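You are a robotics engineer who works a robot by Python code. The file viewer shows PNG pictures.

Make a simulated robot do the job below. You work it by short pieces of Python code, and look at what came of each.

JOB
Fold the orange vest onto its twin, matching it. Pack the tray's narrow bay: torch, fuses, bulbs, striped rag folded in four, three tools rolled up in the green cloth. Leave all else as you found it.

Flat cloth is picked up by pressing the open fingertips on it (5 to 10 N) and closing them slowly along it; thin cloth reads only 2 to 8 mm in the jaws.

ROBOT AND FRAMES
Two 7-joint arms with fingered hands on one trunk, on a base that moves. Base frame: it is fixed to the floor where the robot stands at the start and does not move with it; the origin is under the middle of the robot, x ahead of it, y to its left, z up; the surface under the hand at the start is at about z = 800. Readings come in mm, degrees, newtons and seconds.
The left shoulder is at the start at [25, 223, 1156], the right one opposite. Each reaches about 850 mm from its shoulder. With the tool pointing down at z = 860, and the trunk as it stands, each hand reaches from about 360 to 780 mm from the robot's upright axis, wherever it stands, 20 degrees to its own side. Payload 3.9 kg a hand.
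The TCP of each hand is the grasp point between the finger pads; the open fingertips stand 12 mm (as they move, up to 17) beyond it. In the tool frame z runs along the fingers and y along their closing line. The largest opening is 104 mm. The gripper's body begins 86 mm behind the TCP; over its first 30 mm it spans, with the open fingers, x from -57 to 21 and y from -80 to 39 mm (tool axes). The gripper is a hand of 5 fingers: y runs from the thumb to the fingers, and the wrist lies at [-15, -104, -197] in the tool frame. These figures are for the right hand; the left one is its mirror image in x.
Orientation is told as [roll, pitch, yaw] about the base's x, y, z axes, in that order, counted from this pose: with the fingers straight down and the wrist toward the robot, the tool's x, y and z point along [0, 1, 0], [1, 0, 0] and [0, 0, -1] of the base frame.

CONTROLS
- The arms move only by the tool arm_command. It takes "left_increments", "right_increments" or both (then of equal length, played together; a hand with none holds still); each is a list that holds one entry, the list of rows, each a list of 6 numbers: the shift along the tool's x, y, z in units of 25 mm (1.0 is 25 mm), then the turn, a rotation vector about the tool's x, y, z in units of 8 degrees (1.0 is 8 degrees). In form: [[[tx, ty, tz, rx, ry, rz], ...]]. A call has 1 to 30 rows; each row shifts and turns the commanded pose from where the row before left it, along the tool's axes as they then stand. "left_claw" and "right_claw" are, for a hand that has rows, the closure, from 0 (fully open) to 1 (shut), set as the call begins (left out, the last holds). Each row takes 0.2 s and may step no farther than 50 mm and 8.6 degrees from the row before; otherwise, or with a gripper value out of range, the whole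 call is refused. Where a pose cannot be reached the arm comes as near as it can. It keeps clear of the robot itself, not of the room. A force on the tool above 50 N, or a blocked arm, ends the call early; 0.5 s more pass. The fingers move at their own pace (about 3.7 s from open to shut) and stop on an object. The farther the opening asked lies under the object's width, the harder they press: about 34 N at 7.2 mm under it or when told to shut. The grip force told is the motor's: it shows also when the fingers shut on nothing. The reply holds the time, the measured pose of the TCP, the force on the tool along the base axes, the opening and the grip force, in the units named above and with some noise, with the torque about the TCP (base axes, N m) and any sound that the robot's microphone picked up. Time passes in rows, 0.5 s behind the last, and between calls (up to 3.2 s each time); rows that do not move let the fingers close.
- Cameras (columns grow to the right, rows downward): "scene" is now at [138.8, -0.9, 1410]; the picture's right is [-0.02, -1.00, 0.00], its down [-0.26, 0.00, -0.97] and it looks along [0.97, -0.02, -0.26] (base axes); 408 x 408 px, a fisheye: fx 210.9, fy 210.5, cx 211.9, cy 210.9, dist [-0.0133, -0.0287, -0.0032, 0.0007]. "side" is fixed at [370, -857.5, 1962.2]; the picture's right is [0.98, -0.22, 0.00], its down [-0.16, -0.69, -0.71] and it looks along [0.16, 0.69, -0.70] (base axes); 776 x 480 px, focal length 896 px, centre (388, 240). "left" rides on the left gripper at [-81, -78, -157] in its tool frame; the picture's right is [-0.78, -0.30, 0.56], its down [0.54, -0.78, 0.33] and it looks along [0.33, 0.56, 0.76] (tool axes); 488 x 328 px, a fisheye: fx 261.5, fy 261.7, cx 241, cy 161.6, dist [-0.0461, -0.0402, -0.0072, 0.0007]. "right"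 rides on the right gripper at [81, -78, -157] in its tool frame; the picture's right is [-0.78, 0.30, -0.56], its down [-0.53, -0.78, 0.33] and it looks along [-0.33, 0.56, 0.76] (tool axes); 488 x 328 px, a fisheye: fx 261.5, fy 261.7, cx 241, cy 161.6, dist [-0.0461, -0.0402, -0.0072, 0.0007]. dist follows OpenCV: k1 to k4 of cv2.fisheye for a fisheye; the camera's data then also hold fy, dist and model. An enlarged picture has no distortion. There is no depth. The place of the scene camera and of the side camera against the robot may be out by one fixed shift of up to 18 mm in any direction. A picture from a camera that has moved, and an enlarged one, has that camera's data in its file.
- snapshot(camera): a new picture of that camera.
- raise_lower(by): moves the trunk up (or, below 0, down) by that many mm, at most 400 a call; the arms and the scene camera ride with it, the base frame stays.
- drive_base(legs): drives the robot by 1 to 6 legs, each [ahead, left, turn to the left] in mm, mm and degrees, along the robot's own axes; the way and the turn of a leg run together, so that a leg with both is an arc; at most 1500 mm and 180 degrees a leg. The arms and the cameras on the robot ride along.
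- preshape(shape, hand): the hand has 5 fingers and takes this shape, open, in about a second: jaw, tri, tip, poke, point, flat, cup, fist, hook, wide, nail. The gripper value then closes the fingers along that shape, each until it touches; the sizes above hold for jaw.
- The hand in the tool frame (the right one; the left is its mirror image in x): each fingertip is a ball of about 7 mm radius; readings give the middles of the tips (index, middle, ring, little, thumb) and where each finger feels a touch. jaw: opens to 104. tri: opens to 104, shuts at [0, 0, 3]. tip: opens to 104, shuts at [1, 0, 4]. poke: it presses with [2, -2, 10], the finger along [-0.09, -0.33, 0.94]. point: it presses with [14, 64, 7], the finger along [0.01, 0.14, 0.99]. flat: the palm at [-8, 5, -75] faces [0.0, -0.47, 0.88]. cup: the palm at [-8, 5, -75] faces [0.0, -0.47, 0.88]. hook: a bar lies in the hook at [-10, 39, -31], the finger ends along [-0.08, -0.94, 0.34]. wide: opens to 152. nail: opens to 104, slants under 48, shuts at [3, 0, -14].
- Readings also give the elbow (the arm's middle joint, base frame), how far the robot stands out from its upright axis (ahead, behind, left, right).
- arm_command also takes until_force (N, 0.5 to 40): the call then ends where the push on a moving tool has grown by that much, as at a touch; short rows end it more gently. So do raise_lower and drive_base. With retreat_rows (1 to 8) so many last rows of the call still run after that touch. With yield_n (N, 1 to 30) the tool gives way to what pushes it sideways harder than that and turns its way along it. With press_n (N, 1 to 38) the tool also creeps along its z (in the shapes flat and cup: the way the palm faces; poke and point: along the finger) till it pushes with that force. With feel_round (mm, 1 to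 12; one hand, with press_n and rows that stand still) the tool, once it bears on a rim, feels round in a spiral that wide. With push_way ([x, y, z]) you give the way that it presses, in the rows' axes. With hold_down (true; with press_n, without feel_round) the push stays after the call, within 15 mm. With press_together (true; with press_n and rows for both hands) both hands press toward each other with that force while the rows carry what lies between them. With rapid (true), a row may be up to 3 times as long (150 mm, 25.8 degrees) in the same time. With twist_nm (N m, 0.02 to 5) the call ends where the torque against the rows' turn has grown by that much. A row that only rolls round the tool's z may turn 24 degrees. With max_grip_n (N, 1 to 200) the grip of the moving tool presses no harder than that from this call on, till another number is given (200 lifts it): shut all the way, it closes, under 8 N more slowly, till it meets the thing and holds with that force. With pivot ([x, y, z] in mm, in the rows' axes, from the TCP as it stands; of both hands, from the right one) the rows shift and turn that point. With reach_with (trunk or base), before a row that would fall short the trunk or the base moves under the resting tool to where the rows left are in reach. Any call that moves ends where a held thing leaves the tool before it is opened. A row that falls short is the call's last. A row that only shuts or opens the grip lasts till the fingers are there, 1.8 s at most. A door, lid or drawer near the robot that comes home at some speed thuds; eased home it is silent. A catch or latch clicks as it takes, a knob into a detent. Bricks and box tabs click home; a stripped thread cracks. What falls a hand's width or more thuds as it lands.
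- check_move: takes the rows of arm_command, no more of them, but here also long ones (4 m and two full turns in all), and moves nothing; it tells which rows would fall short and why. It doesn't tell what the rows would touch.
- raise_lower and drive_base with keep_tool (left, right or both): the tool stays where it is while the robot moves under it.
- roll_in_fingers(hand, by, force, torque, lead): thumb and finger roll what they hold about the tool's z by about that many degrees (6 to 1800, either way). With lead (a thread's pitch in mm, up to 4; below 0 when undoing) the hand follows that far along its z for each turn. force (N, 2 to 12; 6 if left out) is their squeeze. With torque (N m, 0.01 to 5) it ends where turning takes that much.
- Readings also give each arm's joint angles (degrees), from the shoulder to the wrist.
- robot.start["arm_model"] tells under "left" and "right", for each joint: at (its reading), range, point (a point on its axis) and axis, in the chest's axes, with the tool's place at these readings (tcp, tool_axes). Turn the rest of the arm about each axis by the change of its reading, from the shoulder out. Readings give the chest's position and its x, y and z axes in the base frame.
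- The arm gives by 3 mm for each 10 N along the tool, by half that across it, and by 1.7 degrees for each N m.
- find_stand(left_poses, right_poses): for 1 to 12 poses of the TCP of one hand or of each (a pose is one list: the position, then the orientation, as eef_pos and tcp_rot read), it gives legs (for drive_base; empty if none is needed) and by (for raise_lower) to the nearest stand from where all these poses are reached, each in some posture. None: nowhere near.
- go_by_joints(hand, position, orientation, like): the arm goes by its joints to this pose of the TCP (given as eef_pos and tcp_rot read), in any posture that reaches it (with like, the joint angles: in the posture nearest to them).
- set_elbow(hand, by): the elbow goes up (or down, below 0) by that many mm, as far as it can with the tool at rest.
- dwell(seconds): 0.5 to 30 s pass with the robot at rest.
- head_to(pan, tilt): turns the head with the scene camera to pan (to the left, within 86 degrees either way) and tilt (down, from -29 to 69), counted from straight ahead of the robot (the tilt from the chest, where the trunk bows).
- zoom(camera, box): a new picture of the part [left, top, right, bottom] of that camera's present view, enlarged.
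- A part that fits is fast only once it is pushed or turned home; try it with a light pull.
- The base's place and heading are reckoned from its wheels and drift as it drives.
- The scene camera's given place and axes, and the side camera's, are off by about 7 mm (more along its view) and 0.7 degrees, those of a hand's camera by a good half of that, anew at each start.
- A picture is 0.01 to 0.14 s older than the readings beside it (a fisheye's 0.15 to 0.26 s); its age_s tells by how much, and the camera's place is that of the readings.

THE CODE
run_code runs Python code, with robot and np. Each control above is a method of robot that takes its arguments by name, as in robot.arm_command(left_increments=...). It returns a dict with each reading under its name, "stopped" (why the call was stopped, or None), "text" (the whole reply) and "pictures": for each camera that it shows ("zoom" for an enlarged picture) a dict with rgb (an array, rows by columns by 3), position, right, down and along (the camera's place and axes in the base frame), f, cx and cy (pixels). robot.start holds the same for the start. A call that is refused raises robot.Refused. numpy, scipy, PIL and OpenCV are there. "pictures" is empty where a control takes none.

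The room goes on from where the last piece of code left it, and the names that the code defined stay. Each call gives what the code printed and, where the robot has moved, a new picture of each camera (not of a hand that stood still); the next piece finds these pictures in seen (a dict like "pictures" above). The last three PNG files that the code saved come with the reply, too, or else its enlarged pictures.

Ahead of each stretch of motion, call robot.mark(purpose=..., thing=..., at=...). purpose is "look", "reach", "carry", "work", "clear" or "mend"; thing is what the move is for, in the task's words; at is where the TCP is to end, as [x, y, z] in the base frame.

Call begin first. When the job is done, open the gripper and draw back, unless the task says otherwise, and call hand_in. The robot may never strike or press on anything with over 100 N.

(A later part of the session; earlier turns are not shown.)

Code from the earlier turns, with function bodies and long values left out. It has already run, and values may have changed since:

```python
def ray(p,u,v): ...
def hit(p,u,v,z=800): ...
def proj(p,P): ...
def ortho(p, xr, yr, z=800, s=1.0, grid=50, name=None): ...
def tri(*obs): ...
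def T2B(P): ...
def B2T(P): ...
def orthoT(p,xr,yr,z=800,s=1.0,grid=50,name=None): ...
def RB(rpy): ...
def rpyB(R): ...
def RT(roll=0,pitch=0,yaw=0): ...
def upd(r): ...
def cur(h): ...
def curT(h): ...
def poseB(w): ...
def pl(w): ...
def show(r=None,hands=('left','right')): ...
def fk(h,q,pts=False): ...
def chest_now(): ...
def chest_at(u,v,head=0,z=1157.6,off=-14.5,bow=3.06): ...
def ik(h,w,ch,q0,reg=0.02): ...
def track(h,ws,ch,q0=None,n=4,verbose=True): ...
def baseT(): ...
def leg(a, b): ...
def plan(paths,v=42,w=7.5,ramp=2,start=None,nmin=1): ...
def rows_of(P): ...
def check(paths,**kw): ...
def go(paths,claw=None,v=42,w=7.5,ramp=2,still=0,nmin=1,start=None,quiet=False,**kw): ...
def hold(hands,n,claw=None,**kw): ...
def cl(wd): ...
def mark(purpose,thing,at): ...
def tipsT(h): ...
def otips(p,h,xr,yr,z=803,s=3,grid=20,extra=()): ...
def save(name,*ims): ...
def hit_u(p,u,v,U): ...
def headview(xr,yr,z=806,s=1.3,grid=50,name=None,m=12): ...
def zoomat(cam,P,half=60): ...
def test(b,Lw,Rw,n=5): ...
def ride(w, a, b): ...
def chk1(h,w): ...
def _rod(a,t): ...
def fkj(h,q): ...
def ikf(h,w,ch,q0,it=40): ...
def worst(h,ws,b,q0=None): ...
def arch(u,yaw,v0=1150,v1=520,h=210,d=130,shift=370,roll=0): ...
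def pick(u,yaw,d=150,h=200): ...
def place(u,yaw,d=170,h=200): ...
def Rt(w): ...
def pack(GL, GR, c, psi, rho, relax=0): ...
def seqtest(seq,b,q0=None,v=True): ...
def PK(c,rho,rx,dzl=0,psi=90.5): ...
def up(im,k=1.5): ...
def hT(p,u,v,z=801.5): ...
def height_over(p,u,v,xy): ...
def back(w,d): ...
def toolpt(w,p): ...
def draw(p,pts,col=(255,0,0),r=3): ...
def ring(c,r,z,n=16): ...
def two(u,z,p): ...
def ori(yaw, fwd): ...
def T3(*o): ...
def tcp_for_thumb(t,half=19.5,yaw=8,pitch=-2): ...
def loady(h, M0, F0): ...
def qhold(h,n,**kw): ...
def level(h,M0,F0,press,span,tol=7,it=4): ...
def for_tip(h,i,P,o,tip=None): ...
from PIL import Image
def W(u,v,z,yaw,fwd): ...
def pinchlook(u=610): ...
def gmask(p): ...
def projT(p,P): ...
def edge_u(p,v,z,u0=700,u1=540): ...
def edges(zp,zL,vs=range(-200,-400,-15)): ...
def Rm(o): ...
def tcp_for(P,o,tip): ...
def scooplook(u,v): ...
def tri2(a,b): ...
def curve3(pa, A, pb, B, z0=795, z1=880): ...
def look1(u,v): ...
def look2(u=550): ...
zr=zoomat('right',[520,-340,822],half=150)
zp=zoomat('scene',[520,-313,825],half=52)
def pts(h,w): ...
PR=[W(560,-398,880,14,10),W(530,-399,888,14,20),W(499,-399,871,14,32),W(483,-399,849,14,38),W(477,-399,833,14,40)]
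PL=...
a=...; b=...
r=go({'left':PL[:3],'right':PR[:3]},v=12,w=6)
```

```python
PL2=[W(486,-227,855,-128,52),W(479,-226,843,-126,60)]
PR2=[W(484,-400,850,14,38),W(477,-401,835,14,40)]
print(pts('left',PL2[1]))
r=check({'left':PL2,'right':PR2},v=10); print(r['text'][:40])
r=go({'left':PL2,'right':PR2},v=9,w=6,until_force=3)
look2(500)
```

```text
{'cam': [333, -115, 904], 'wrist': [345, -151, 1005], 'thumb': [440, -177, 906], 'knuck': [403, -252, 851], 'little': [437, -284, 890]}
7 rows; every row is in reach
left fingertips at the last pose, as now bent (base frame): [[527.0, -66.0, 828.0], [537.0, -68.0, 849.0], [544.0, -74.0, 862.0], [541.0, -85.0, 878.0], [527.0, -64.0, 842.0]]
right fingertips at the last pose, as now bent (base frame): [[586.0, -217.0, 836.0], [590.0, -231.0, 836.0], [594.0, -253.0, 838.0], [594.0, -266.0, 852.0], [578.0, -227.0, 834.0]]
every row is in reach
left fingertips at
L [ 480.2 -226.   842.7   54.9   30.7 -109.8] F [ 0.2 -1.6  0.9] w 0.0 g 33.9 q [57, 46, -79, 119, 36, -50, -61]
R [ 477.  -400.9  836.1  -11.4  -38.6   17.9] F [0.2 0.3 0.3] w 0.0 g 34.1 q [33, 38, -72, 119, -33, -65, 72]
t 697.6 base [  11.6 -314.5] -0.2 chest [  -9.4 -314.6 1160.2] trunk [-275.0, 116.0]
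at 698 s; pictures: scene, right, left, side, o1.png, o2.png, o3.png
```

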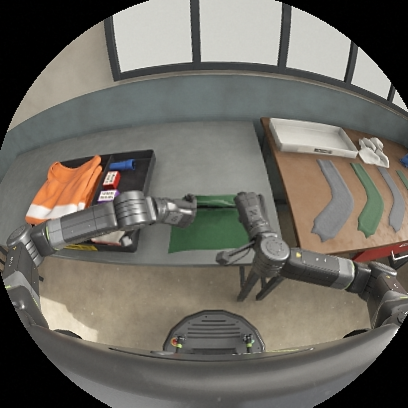

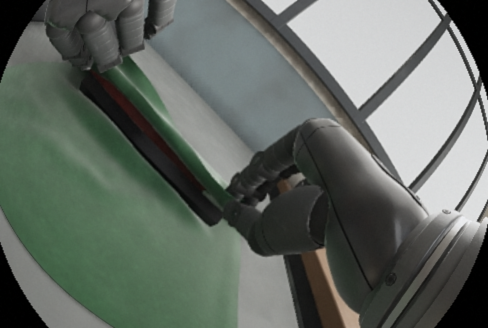

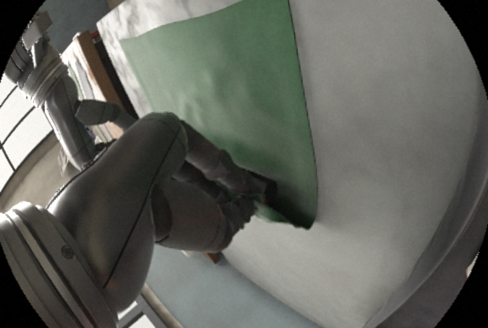

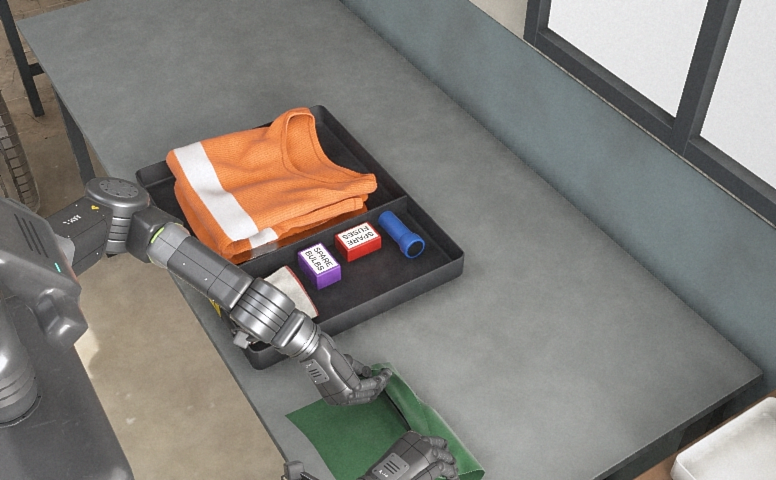

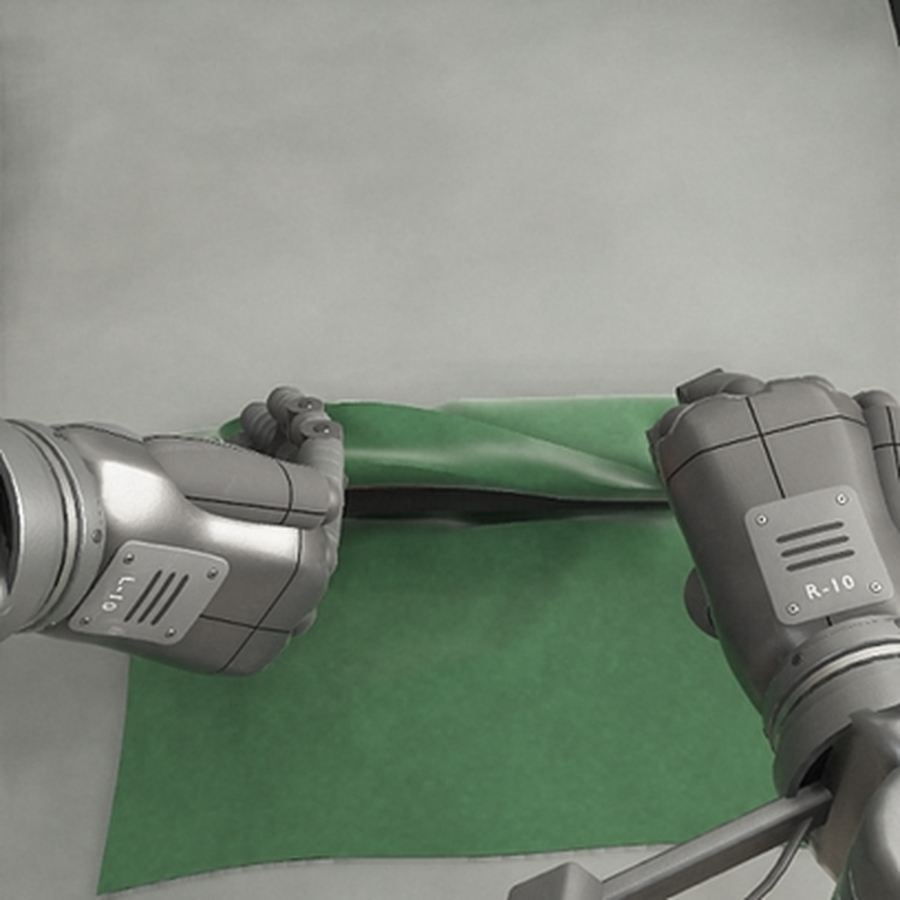

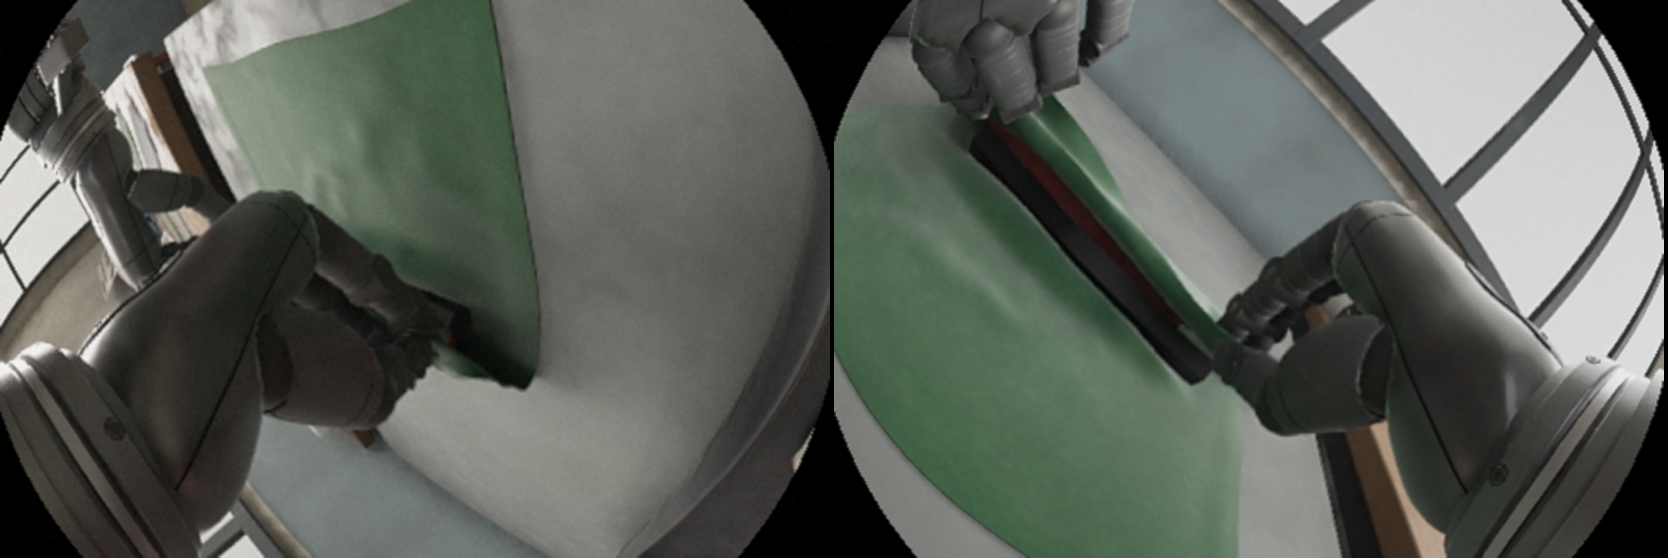

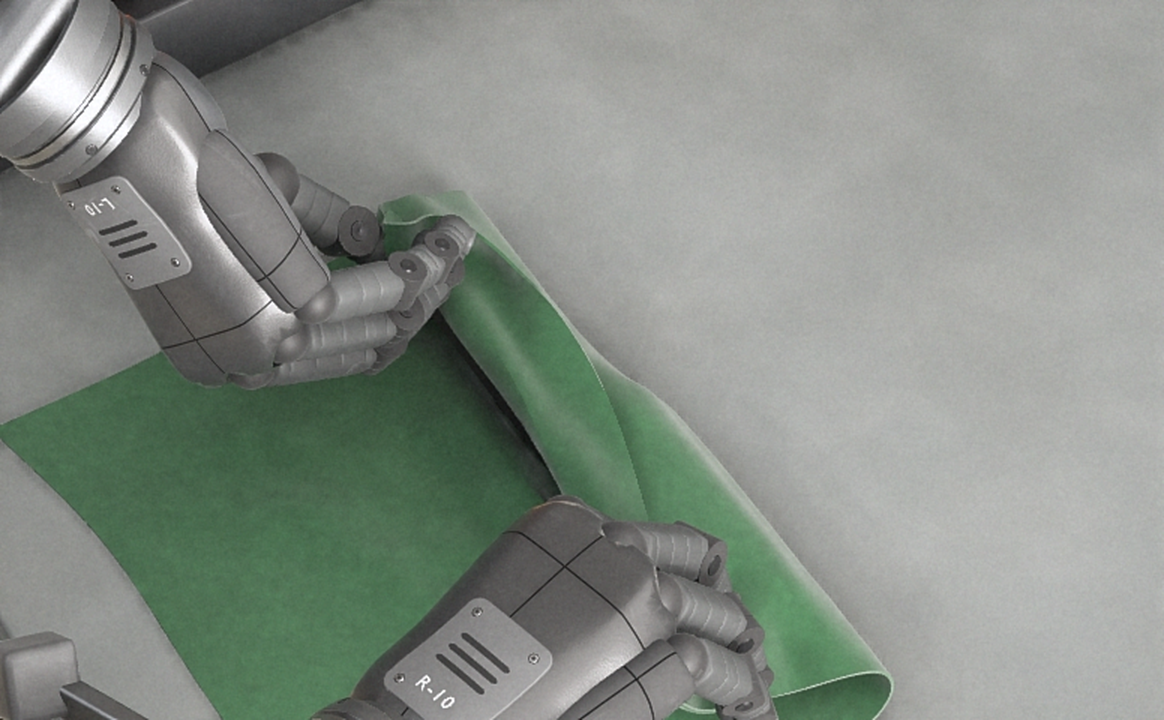

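```python
c=curT('left')
r=go({'left':[[c[0],c[1]-2,c[2]]]},claw={'left':cl(26)},nmin=3)
r=go({'left':[W(458,-224,856,-126,58),W(440,-215,885,-110,45)]},v=14,w=6)
look2(500)
```

```text
L [ 480.5 -227.4  842.5   54.8   30.7 -109.7] F [ 0.2 -0.4 -0.1] w 25.1 g 0.1 q [57, 46, -79, 119, 36, -50, -61]
t 699.1 base [  11.6 -314.5] -0.2 chest [  -9.3 -314.5 1160.2] trunk [-275.0, 116.0]
L [ 439.4 -215.5  885.3   43.3   14.1 -104.2] F [-0.2 -0.5  0.3] w 25.1 g 0.0 q [60, 52, -72, 126, 53, -52, -49]
t 701.7 base [  11.6 -314.5] -0.1 chest [  -9.4 -314.4 1160.3] trunk [-275.0, 116.0]
at 702 s; pictures: scene, left, side, o1.png, o2.png, o3.png
```

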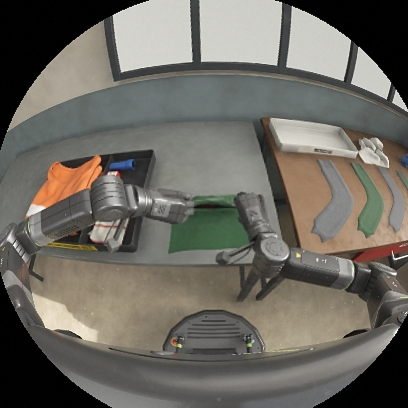

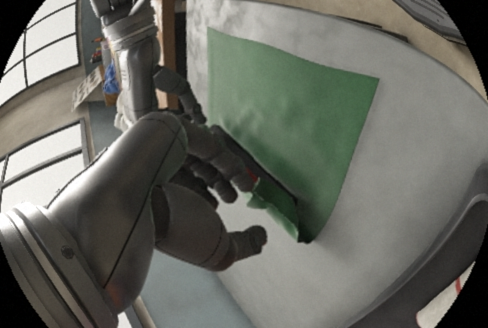

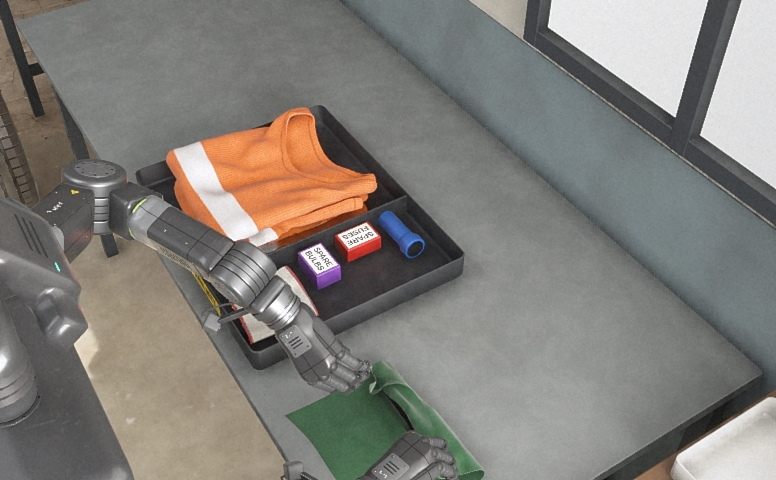

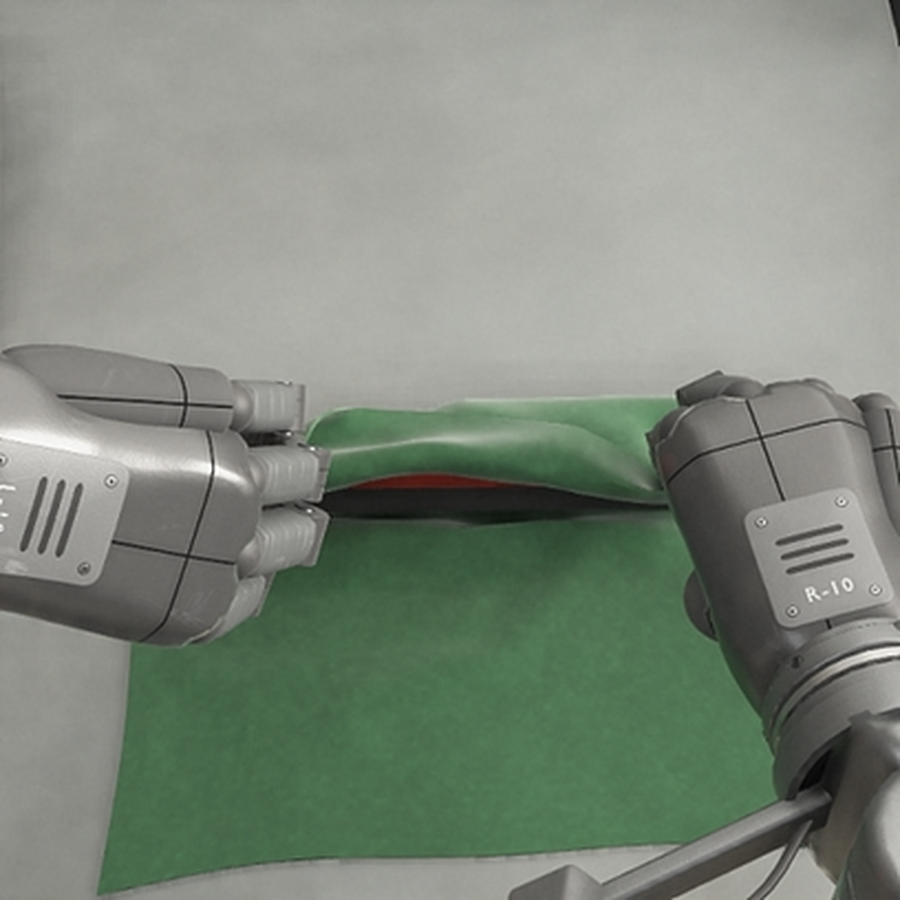

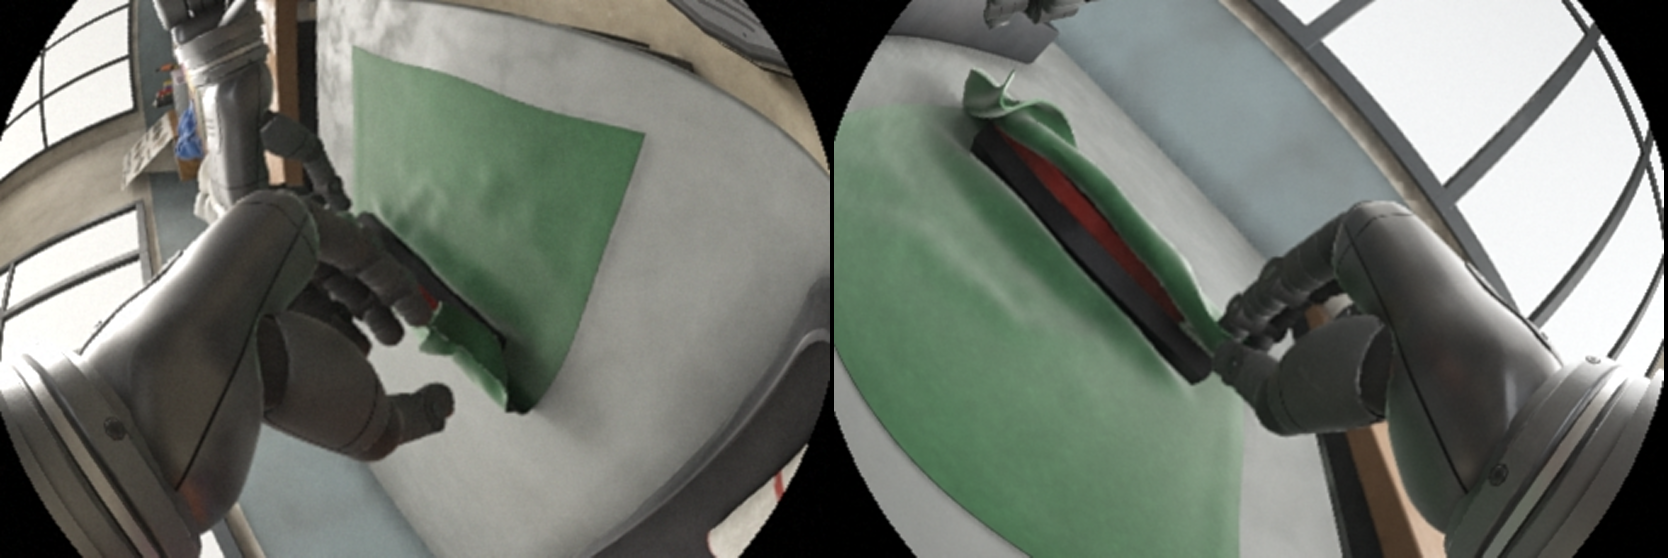

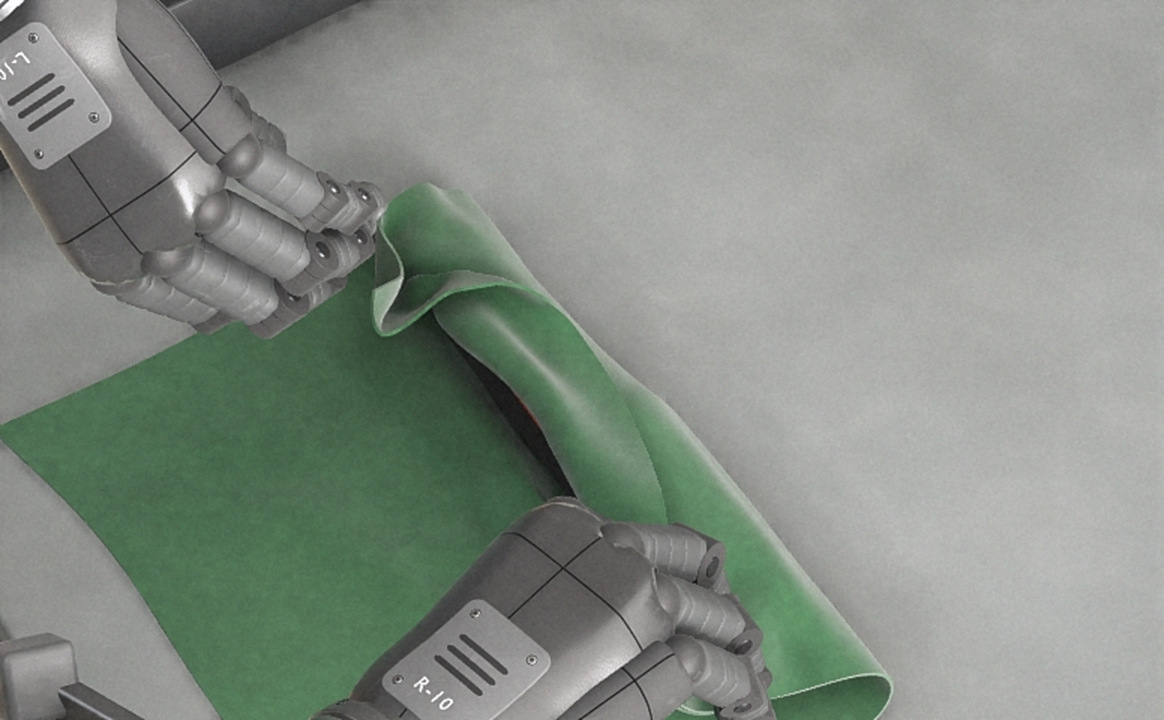

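```python
zr=zoomat('right',[485,-240,845],half=42)
zl=zoomat('left',[485,-230,845],half=55)
zs=zoomat('side',[490,-232,845],half=30)
Image.fromarray(zr['rgb']).resize((976,976),Image.LANCZOS).save('o1.png')
Image.fromarray(zl['rgb']).resize((976,976),Image.LANCZOS).save('o2.png')
Image.fromarray(zs['rgb']).save('o3.png')
print(tipsT('left'))
```

```text
[[ 433.2 -232.4  873.8]
 [ 444.4 -238.3  884.3]
 [ 453.1 -243.8  899.6]
 [ 452.7 -251.5  917.2]
 [ 446.8 -196.5  888.3]]
at 702 s; pictures: o1.png, o2.png, o3.png
```

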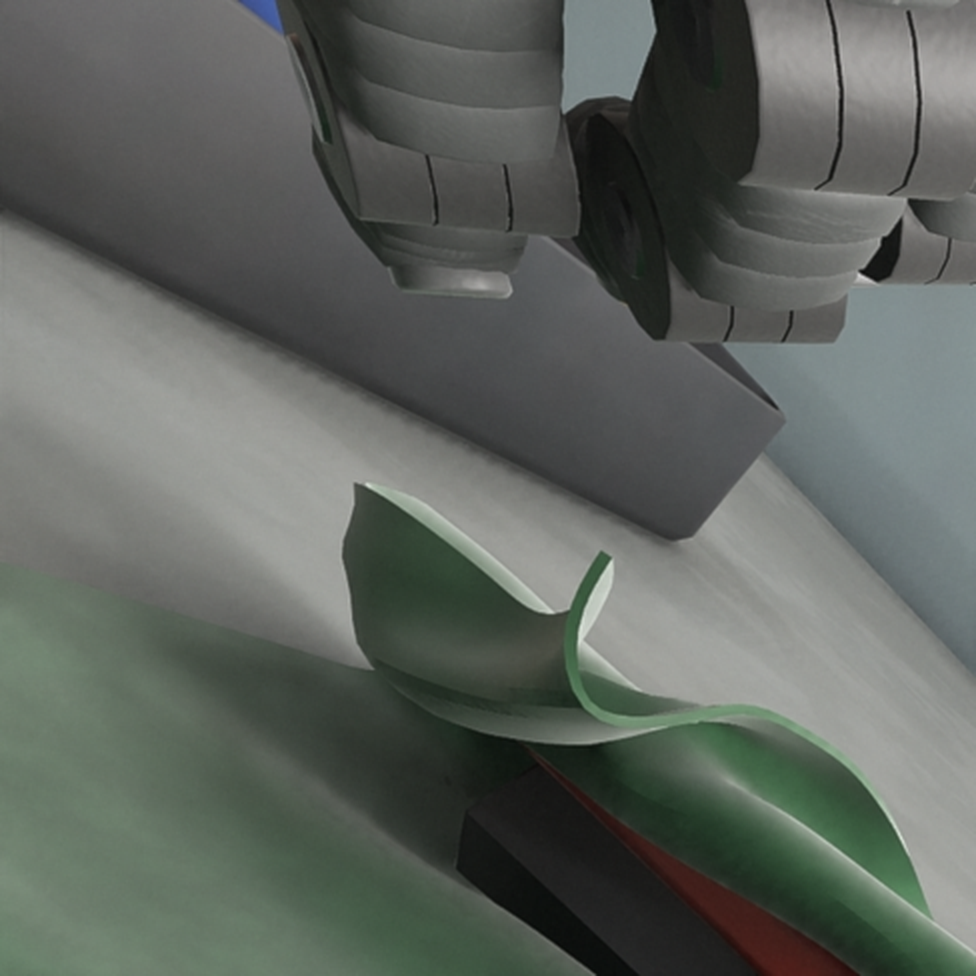

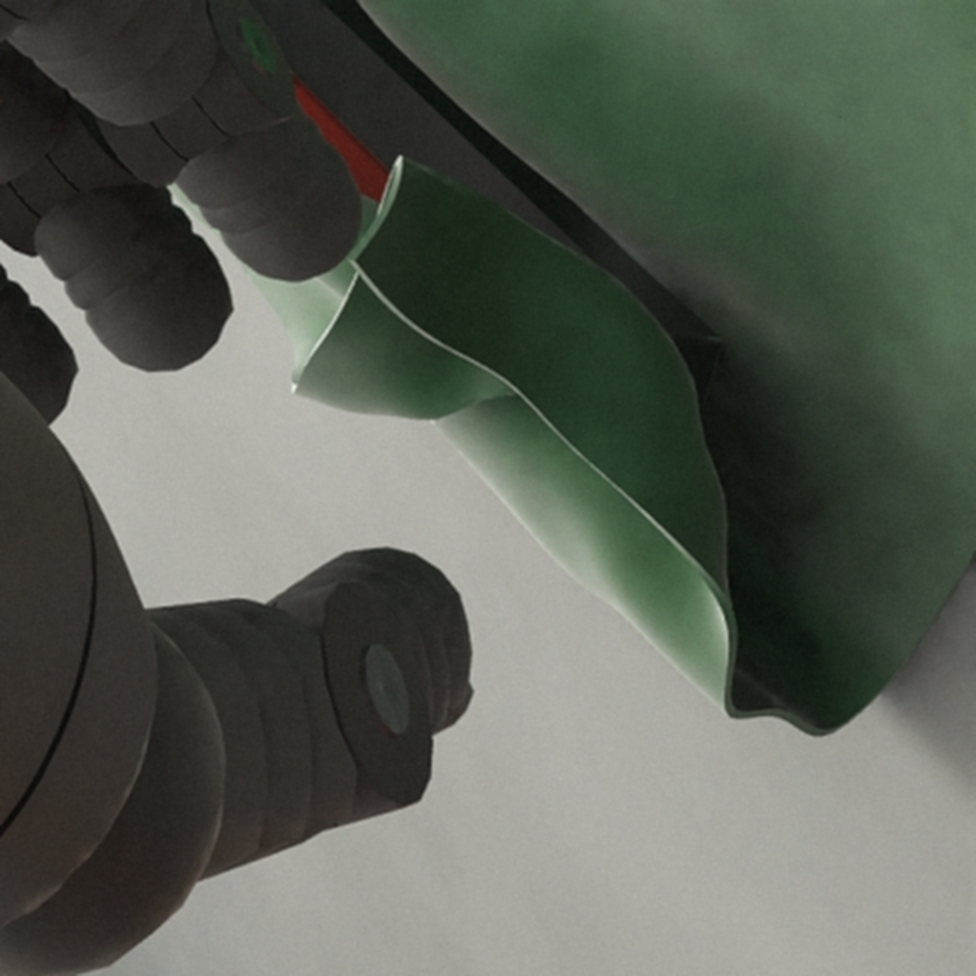

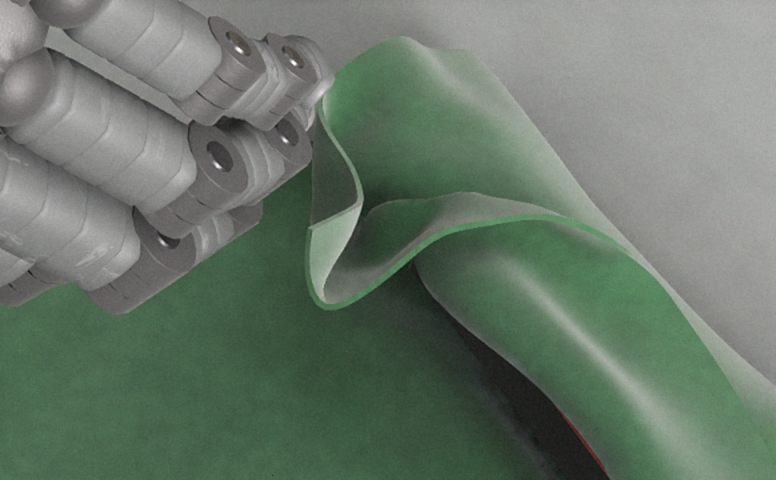

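```python
k=0.5
print('corner',T3((zr,605*k,551*k),(zl,355*k,263*k)))
print('bend',T3((zr,600*k,716*k),(zl,400*k,160*k)))
print('side edge tip',T3((zr,357*k,485*k),(zl,728*k,620*k)))
print('hex top near end',T3((zr,468*k,808*k),(zl,722*k,342*k)))
zs2=dict(zs); 
print('corner s',T3((zr,605*k,551*k),(zs,310,228)),'bend s',T3((zr,600*k,716*k),(zs,328,306)))
A=np.array([[600,716],[660,720],[720,710],[770,714],[830,750],[880,805],[912,865],[930,915]])*k
B=np.array([[328,306],[380,285],[420,250],[470,226],[530,217],[600,232],[660,280],[700,345],[740,410],[776,455]])
curve3(zr,A,zs,B,z0=815,z1=875)
zp=zoomat('scene',[500,-313,830],half=45)
b=orthoT(zp,(440,570),(-450,-180),z=833,s=3.5,grid=20)
save('o1.png',b)
```

```text
corner (array([ 462. , -244.6,  853.9]), array([0.7, 0.7]))
bend (array([ 460.6, -254.7,  840.6]), array([1., 1.]))
side edge tip (array([ 493.5, -200. ,  829.4]), array([0.5, 0.5]))
hex top near end (array([ 492. , -231.3,  805.3]), array([3.7, 3.7]))
corner s (array([ 476.6, -231. ,  852.4]), array([4.9, 4.9])) bend s (array([ 475. , -241.2,  838.7]), array([6.2, 6.2]))
[ 519. -224.  822.] 2.2
[ 519. -230.  828.] 3.9
[ 518. -236.  836.] 4.3
[ 518. -241.  841.] 5.3
[ 525. -248.  842.] 1.1
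[ 528. -257.  841.] 4.4
[ 531. -266.  837.] 1.2
[ 532. -272.  833.] 0.5
at 702 s; pictures: o1.png
```

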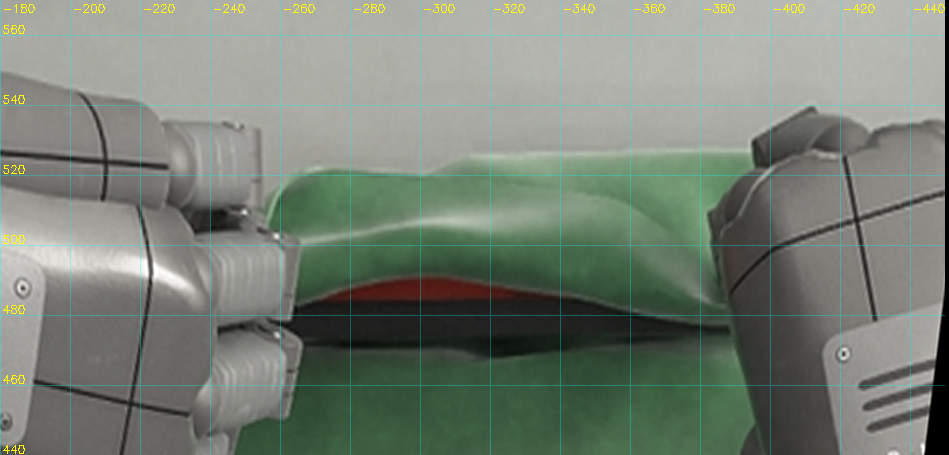

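```python
mark('mend','green cloth',[467,-248,843])
P=[W(445,-246,868,-100,45),W(467,-249,843,-98,45)]
print(pts('left',P[1]))
r=check({'left':P},v=12); print(r['text'][:40])
r=go({'left':P},claw={'left':cl(32)},v=11,w=6)
zr=zoomat('right',[475,-250,845],half=50)
zl=zoomat('left',[470,-248,845],half=60)
save('o1.png',up(zr['rgb'],1.5),up(zl['rgb'],1.5))
```

```text
{'cam': [307, -160, 905], 'wrist': [348, -148, 1003], 'thumb': [427, -190, 895], 'knuck': [407, -287, 882], 'little': [456, -291, 917]}
8 rows; every row is in reach
left fingertips at the last pose, as now bent (base frame): [[525.0, -107.0, 834.0], [537.0, -106.0, 846.0], [546.0, -105.0, 860.0], [549.0, -109.0, 879.0], [519.0, -67.0, 843.0]]
every row is in reach
left fingertips at
L [ 466.8 -249.2  842.9   44.4    5.8  -96. ] F [ 0.3 -0.2  0.4] w 30.1 g 0.1 q [51, 45, -71, 118, 40, -45, -38]
t 703.9 base [  11.6 -314.5] -0.1 chest [  -9.4 -314.5 1160.3] trunk [-275.0, 116.0]
at 704 s; pictures: scene, left, side, o1.png
```

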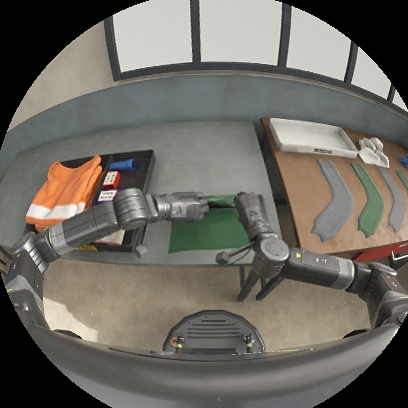

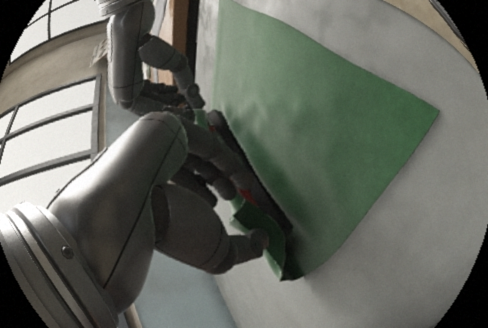

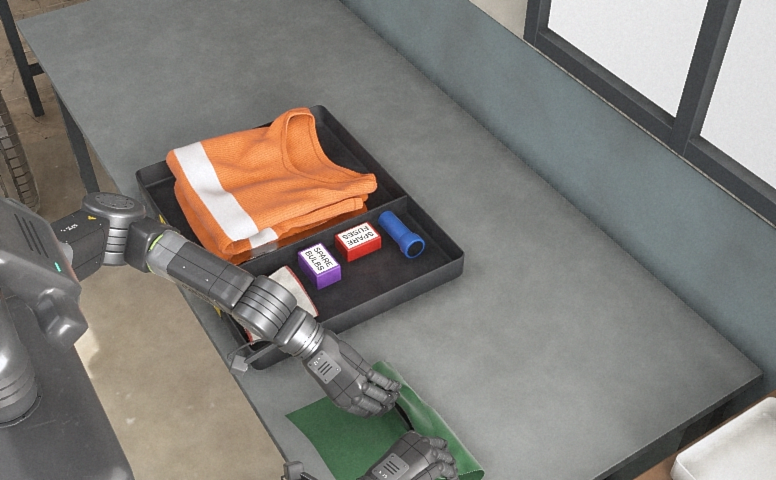

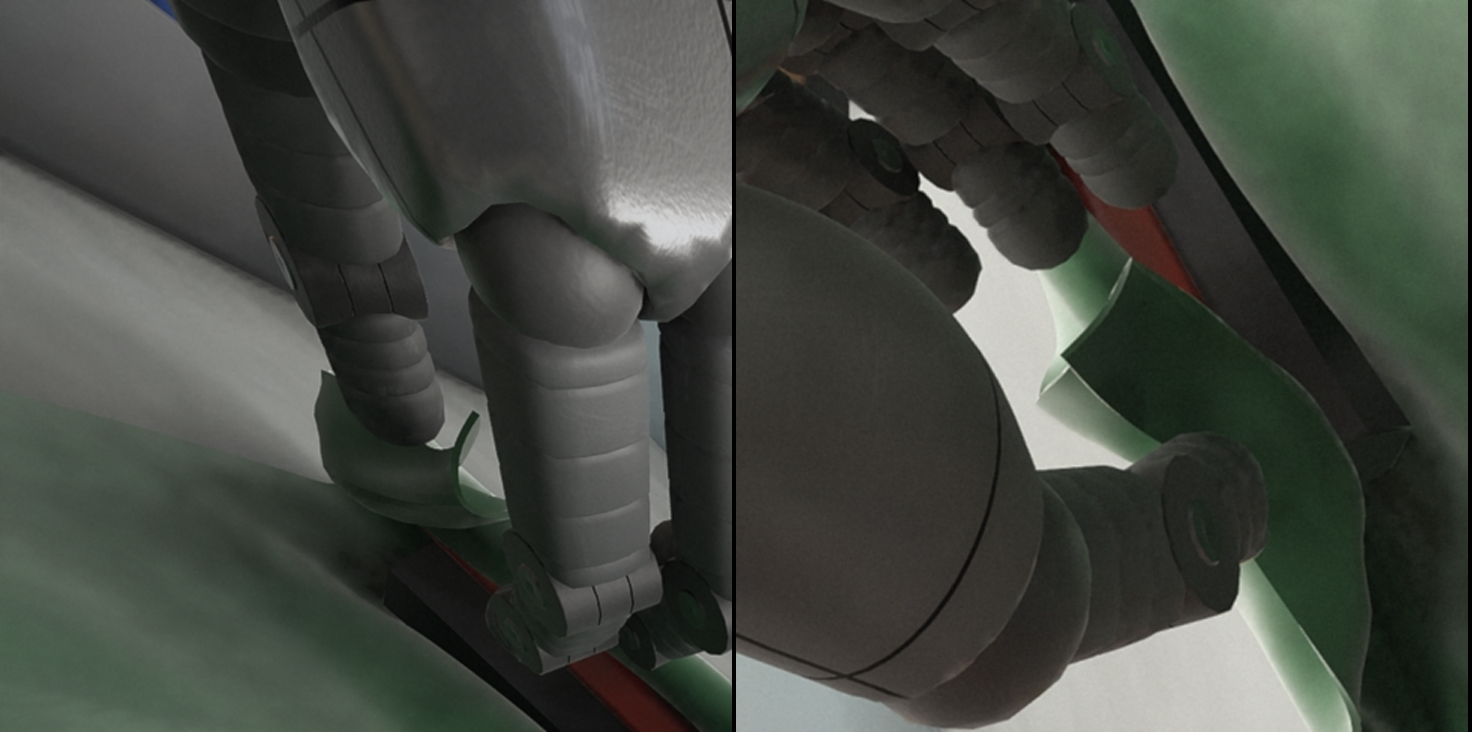

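```python
r=go({'left':[[468,-249,846]]},claw={'left':1},nmin=2,still=4)
zl=zoomat('left',[470,-248,845],half=60)
r=go({'left':[W(462,-236,844,-98,48),W(460,-226,836,-98,52)]},v=7,w=4,until_force=2)
zl2=zoomat('left',list(curT('left')[:3]),half=60)
look2(500)
save('o2.png',up(zl['rgb'],1.1),up(zl2['rgb'],1.1),up(robot.snapshot(camera='right')['pictures']['right']['rgb'],1.637))
```

```text
L [ 467.8 -248.9  845.5   44.4    5.8  -96. ] F [ 0.3 -0.2  0. ] w 0.0 g 34.1 q [52, 45, -71, 118, 40, -45, -38]
t 705.6 base [  11.6 -314.5] -0.1 chest [  -9.4 -314.5 1160.3] trunk [-275.0, 116.0]
L [ 460.6 -226.6  836.5   52.     6.2  -95. ] F [ 0.4 -0.3  0. ] w 0.0 g 34.2 q [44, 50, -69, 122, 27, -39, -36]
t 708.0 base [  11.6 -314.5] -0.2 chest [  -9.6 -314.3 1160.3] trunk [-275.0, 116.0]
at 708 s; pictures: scene, left, side, o1.png, o3.png, o2.png
```

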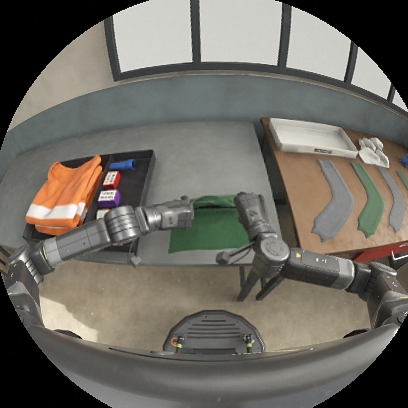

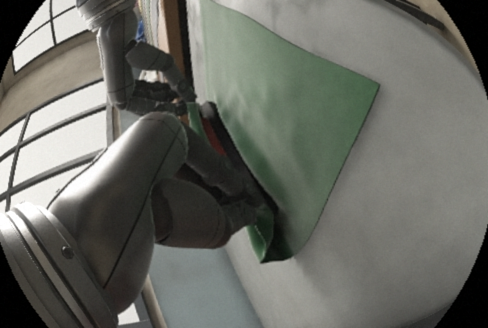

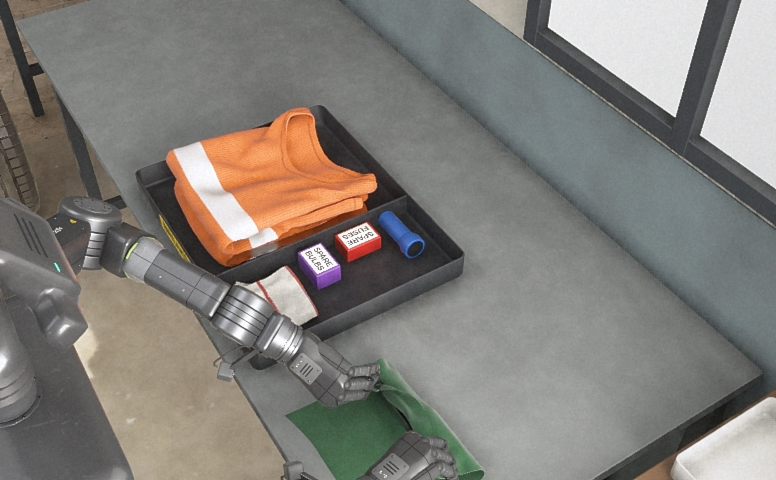

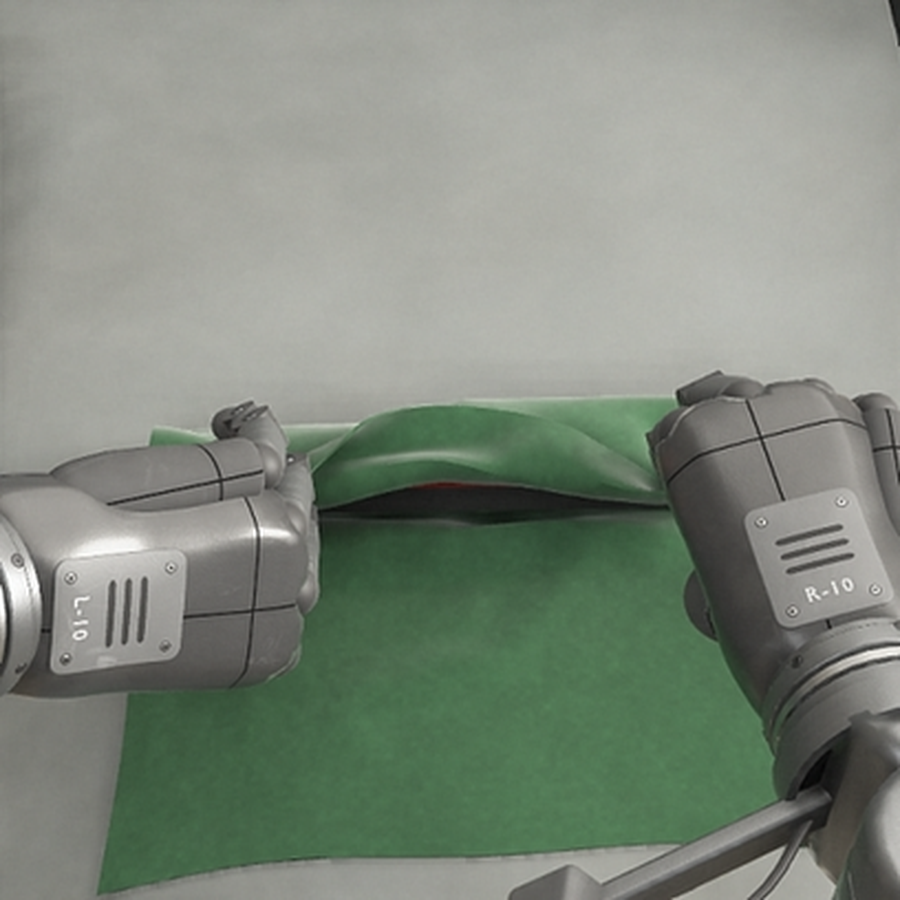

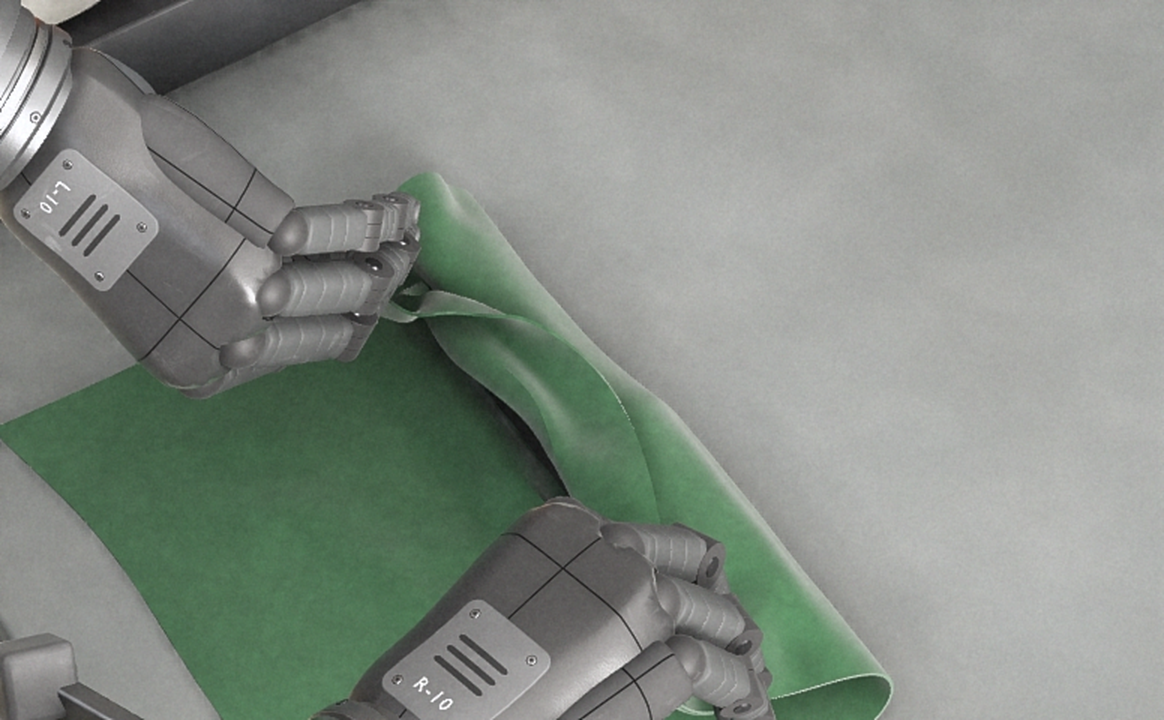

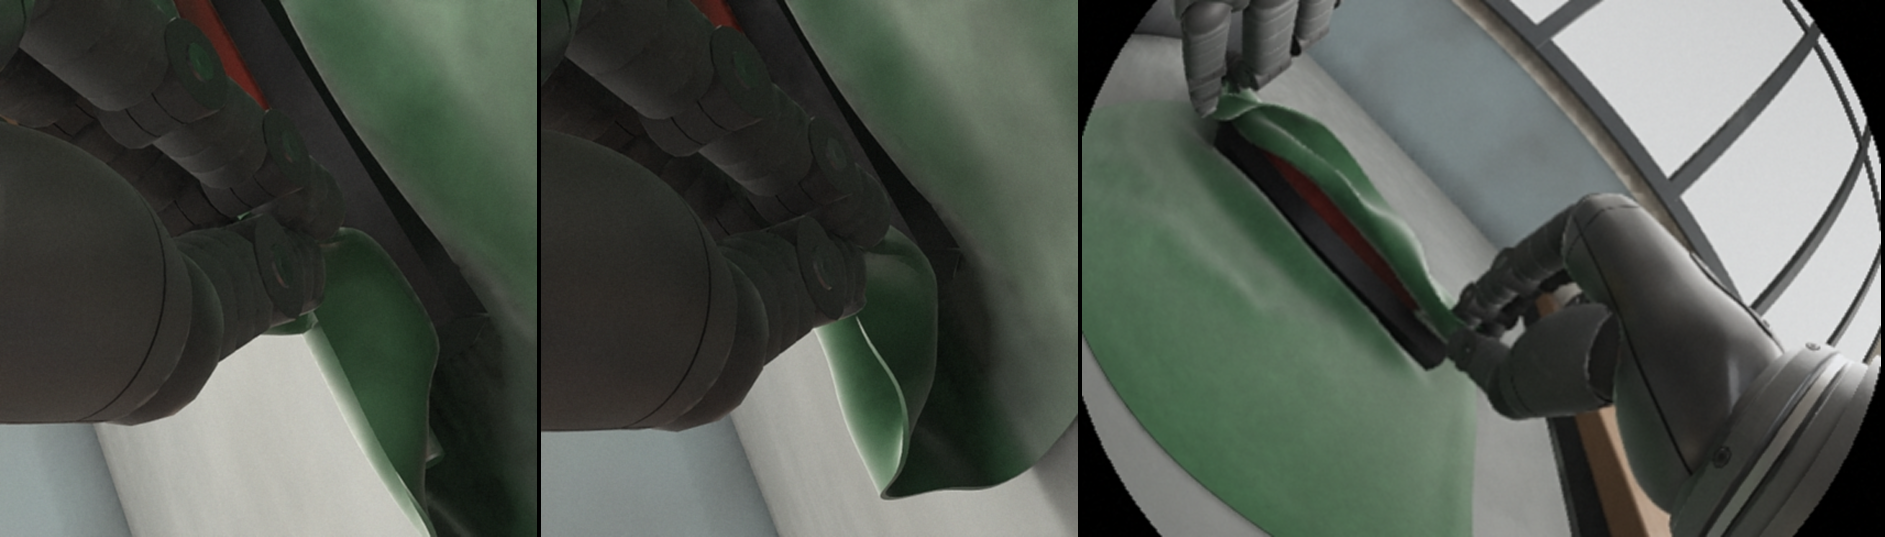

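```python
r=go({'left':[W(461,-204,834,-98,52)]},v=5,w=4,ramp=0,until_force=1.5)
look2(500)
```

```text
L [ 460.5 -203.9  833.7   51.9    6.1  -94.6] F [ 0.3 -0.5  0.3] w 0.0 g 34.2 q [44, 54, -69, 122, 29, -35, -37]
t 709.8 base [  11.6 -314.5] -0.2 chest [  -9.5 -314.3 1160.3] trunk [-275.0, 116.0]
at 710 s; pictures: scene, left, side, o1.png, o2.png, o3.png
```

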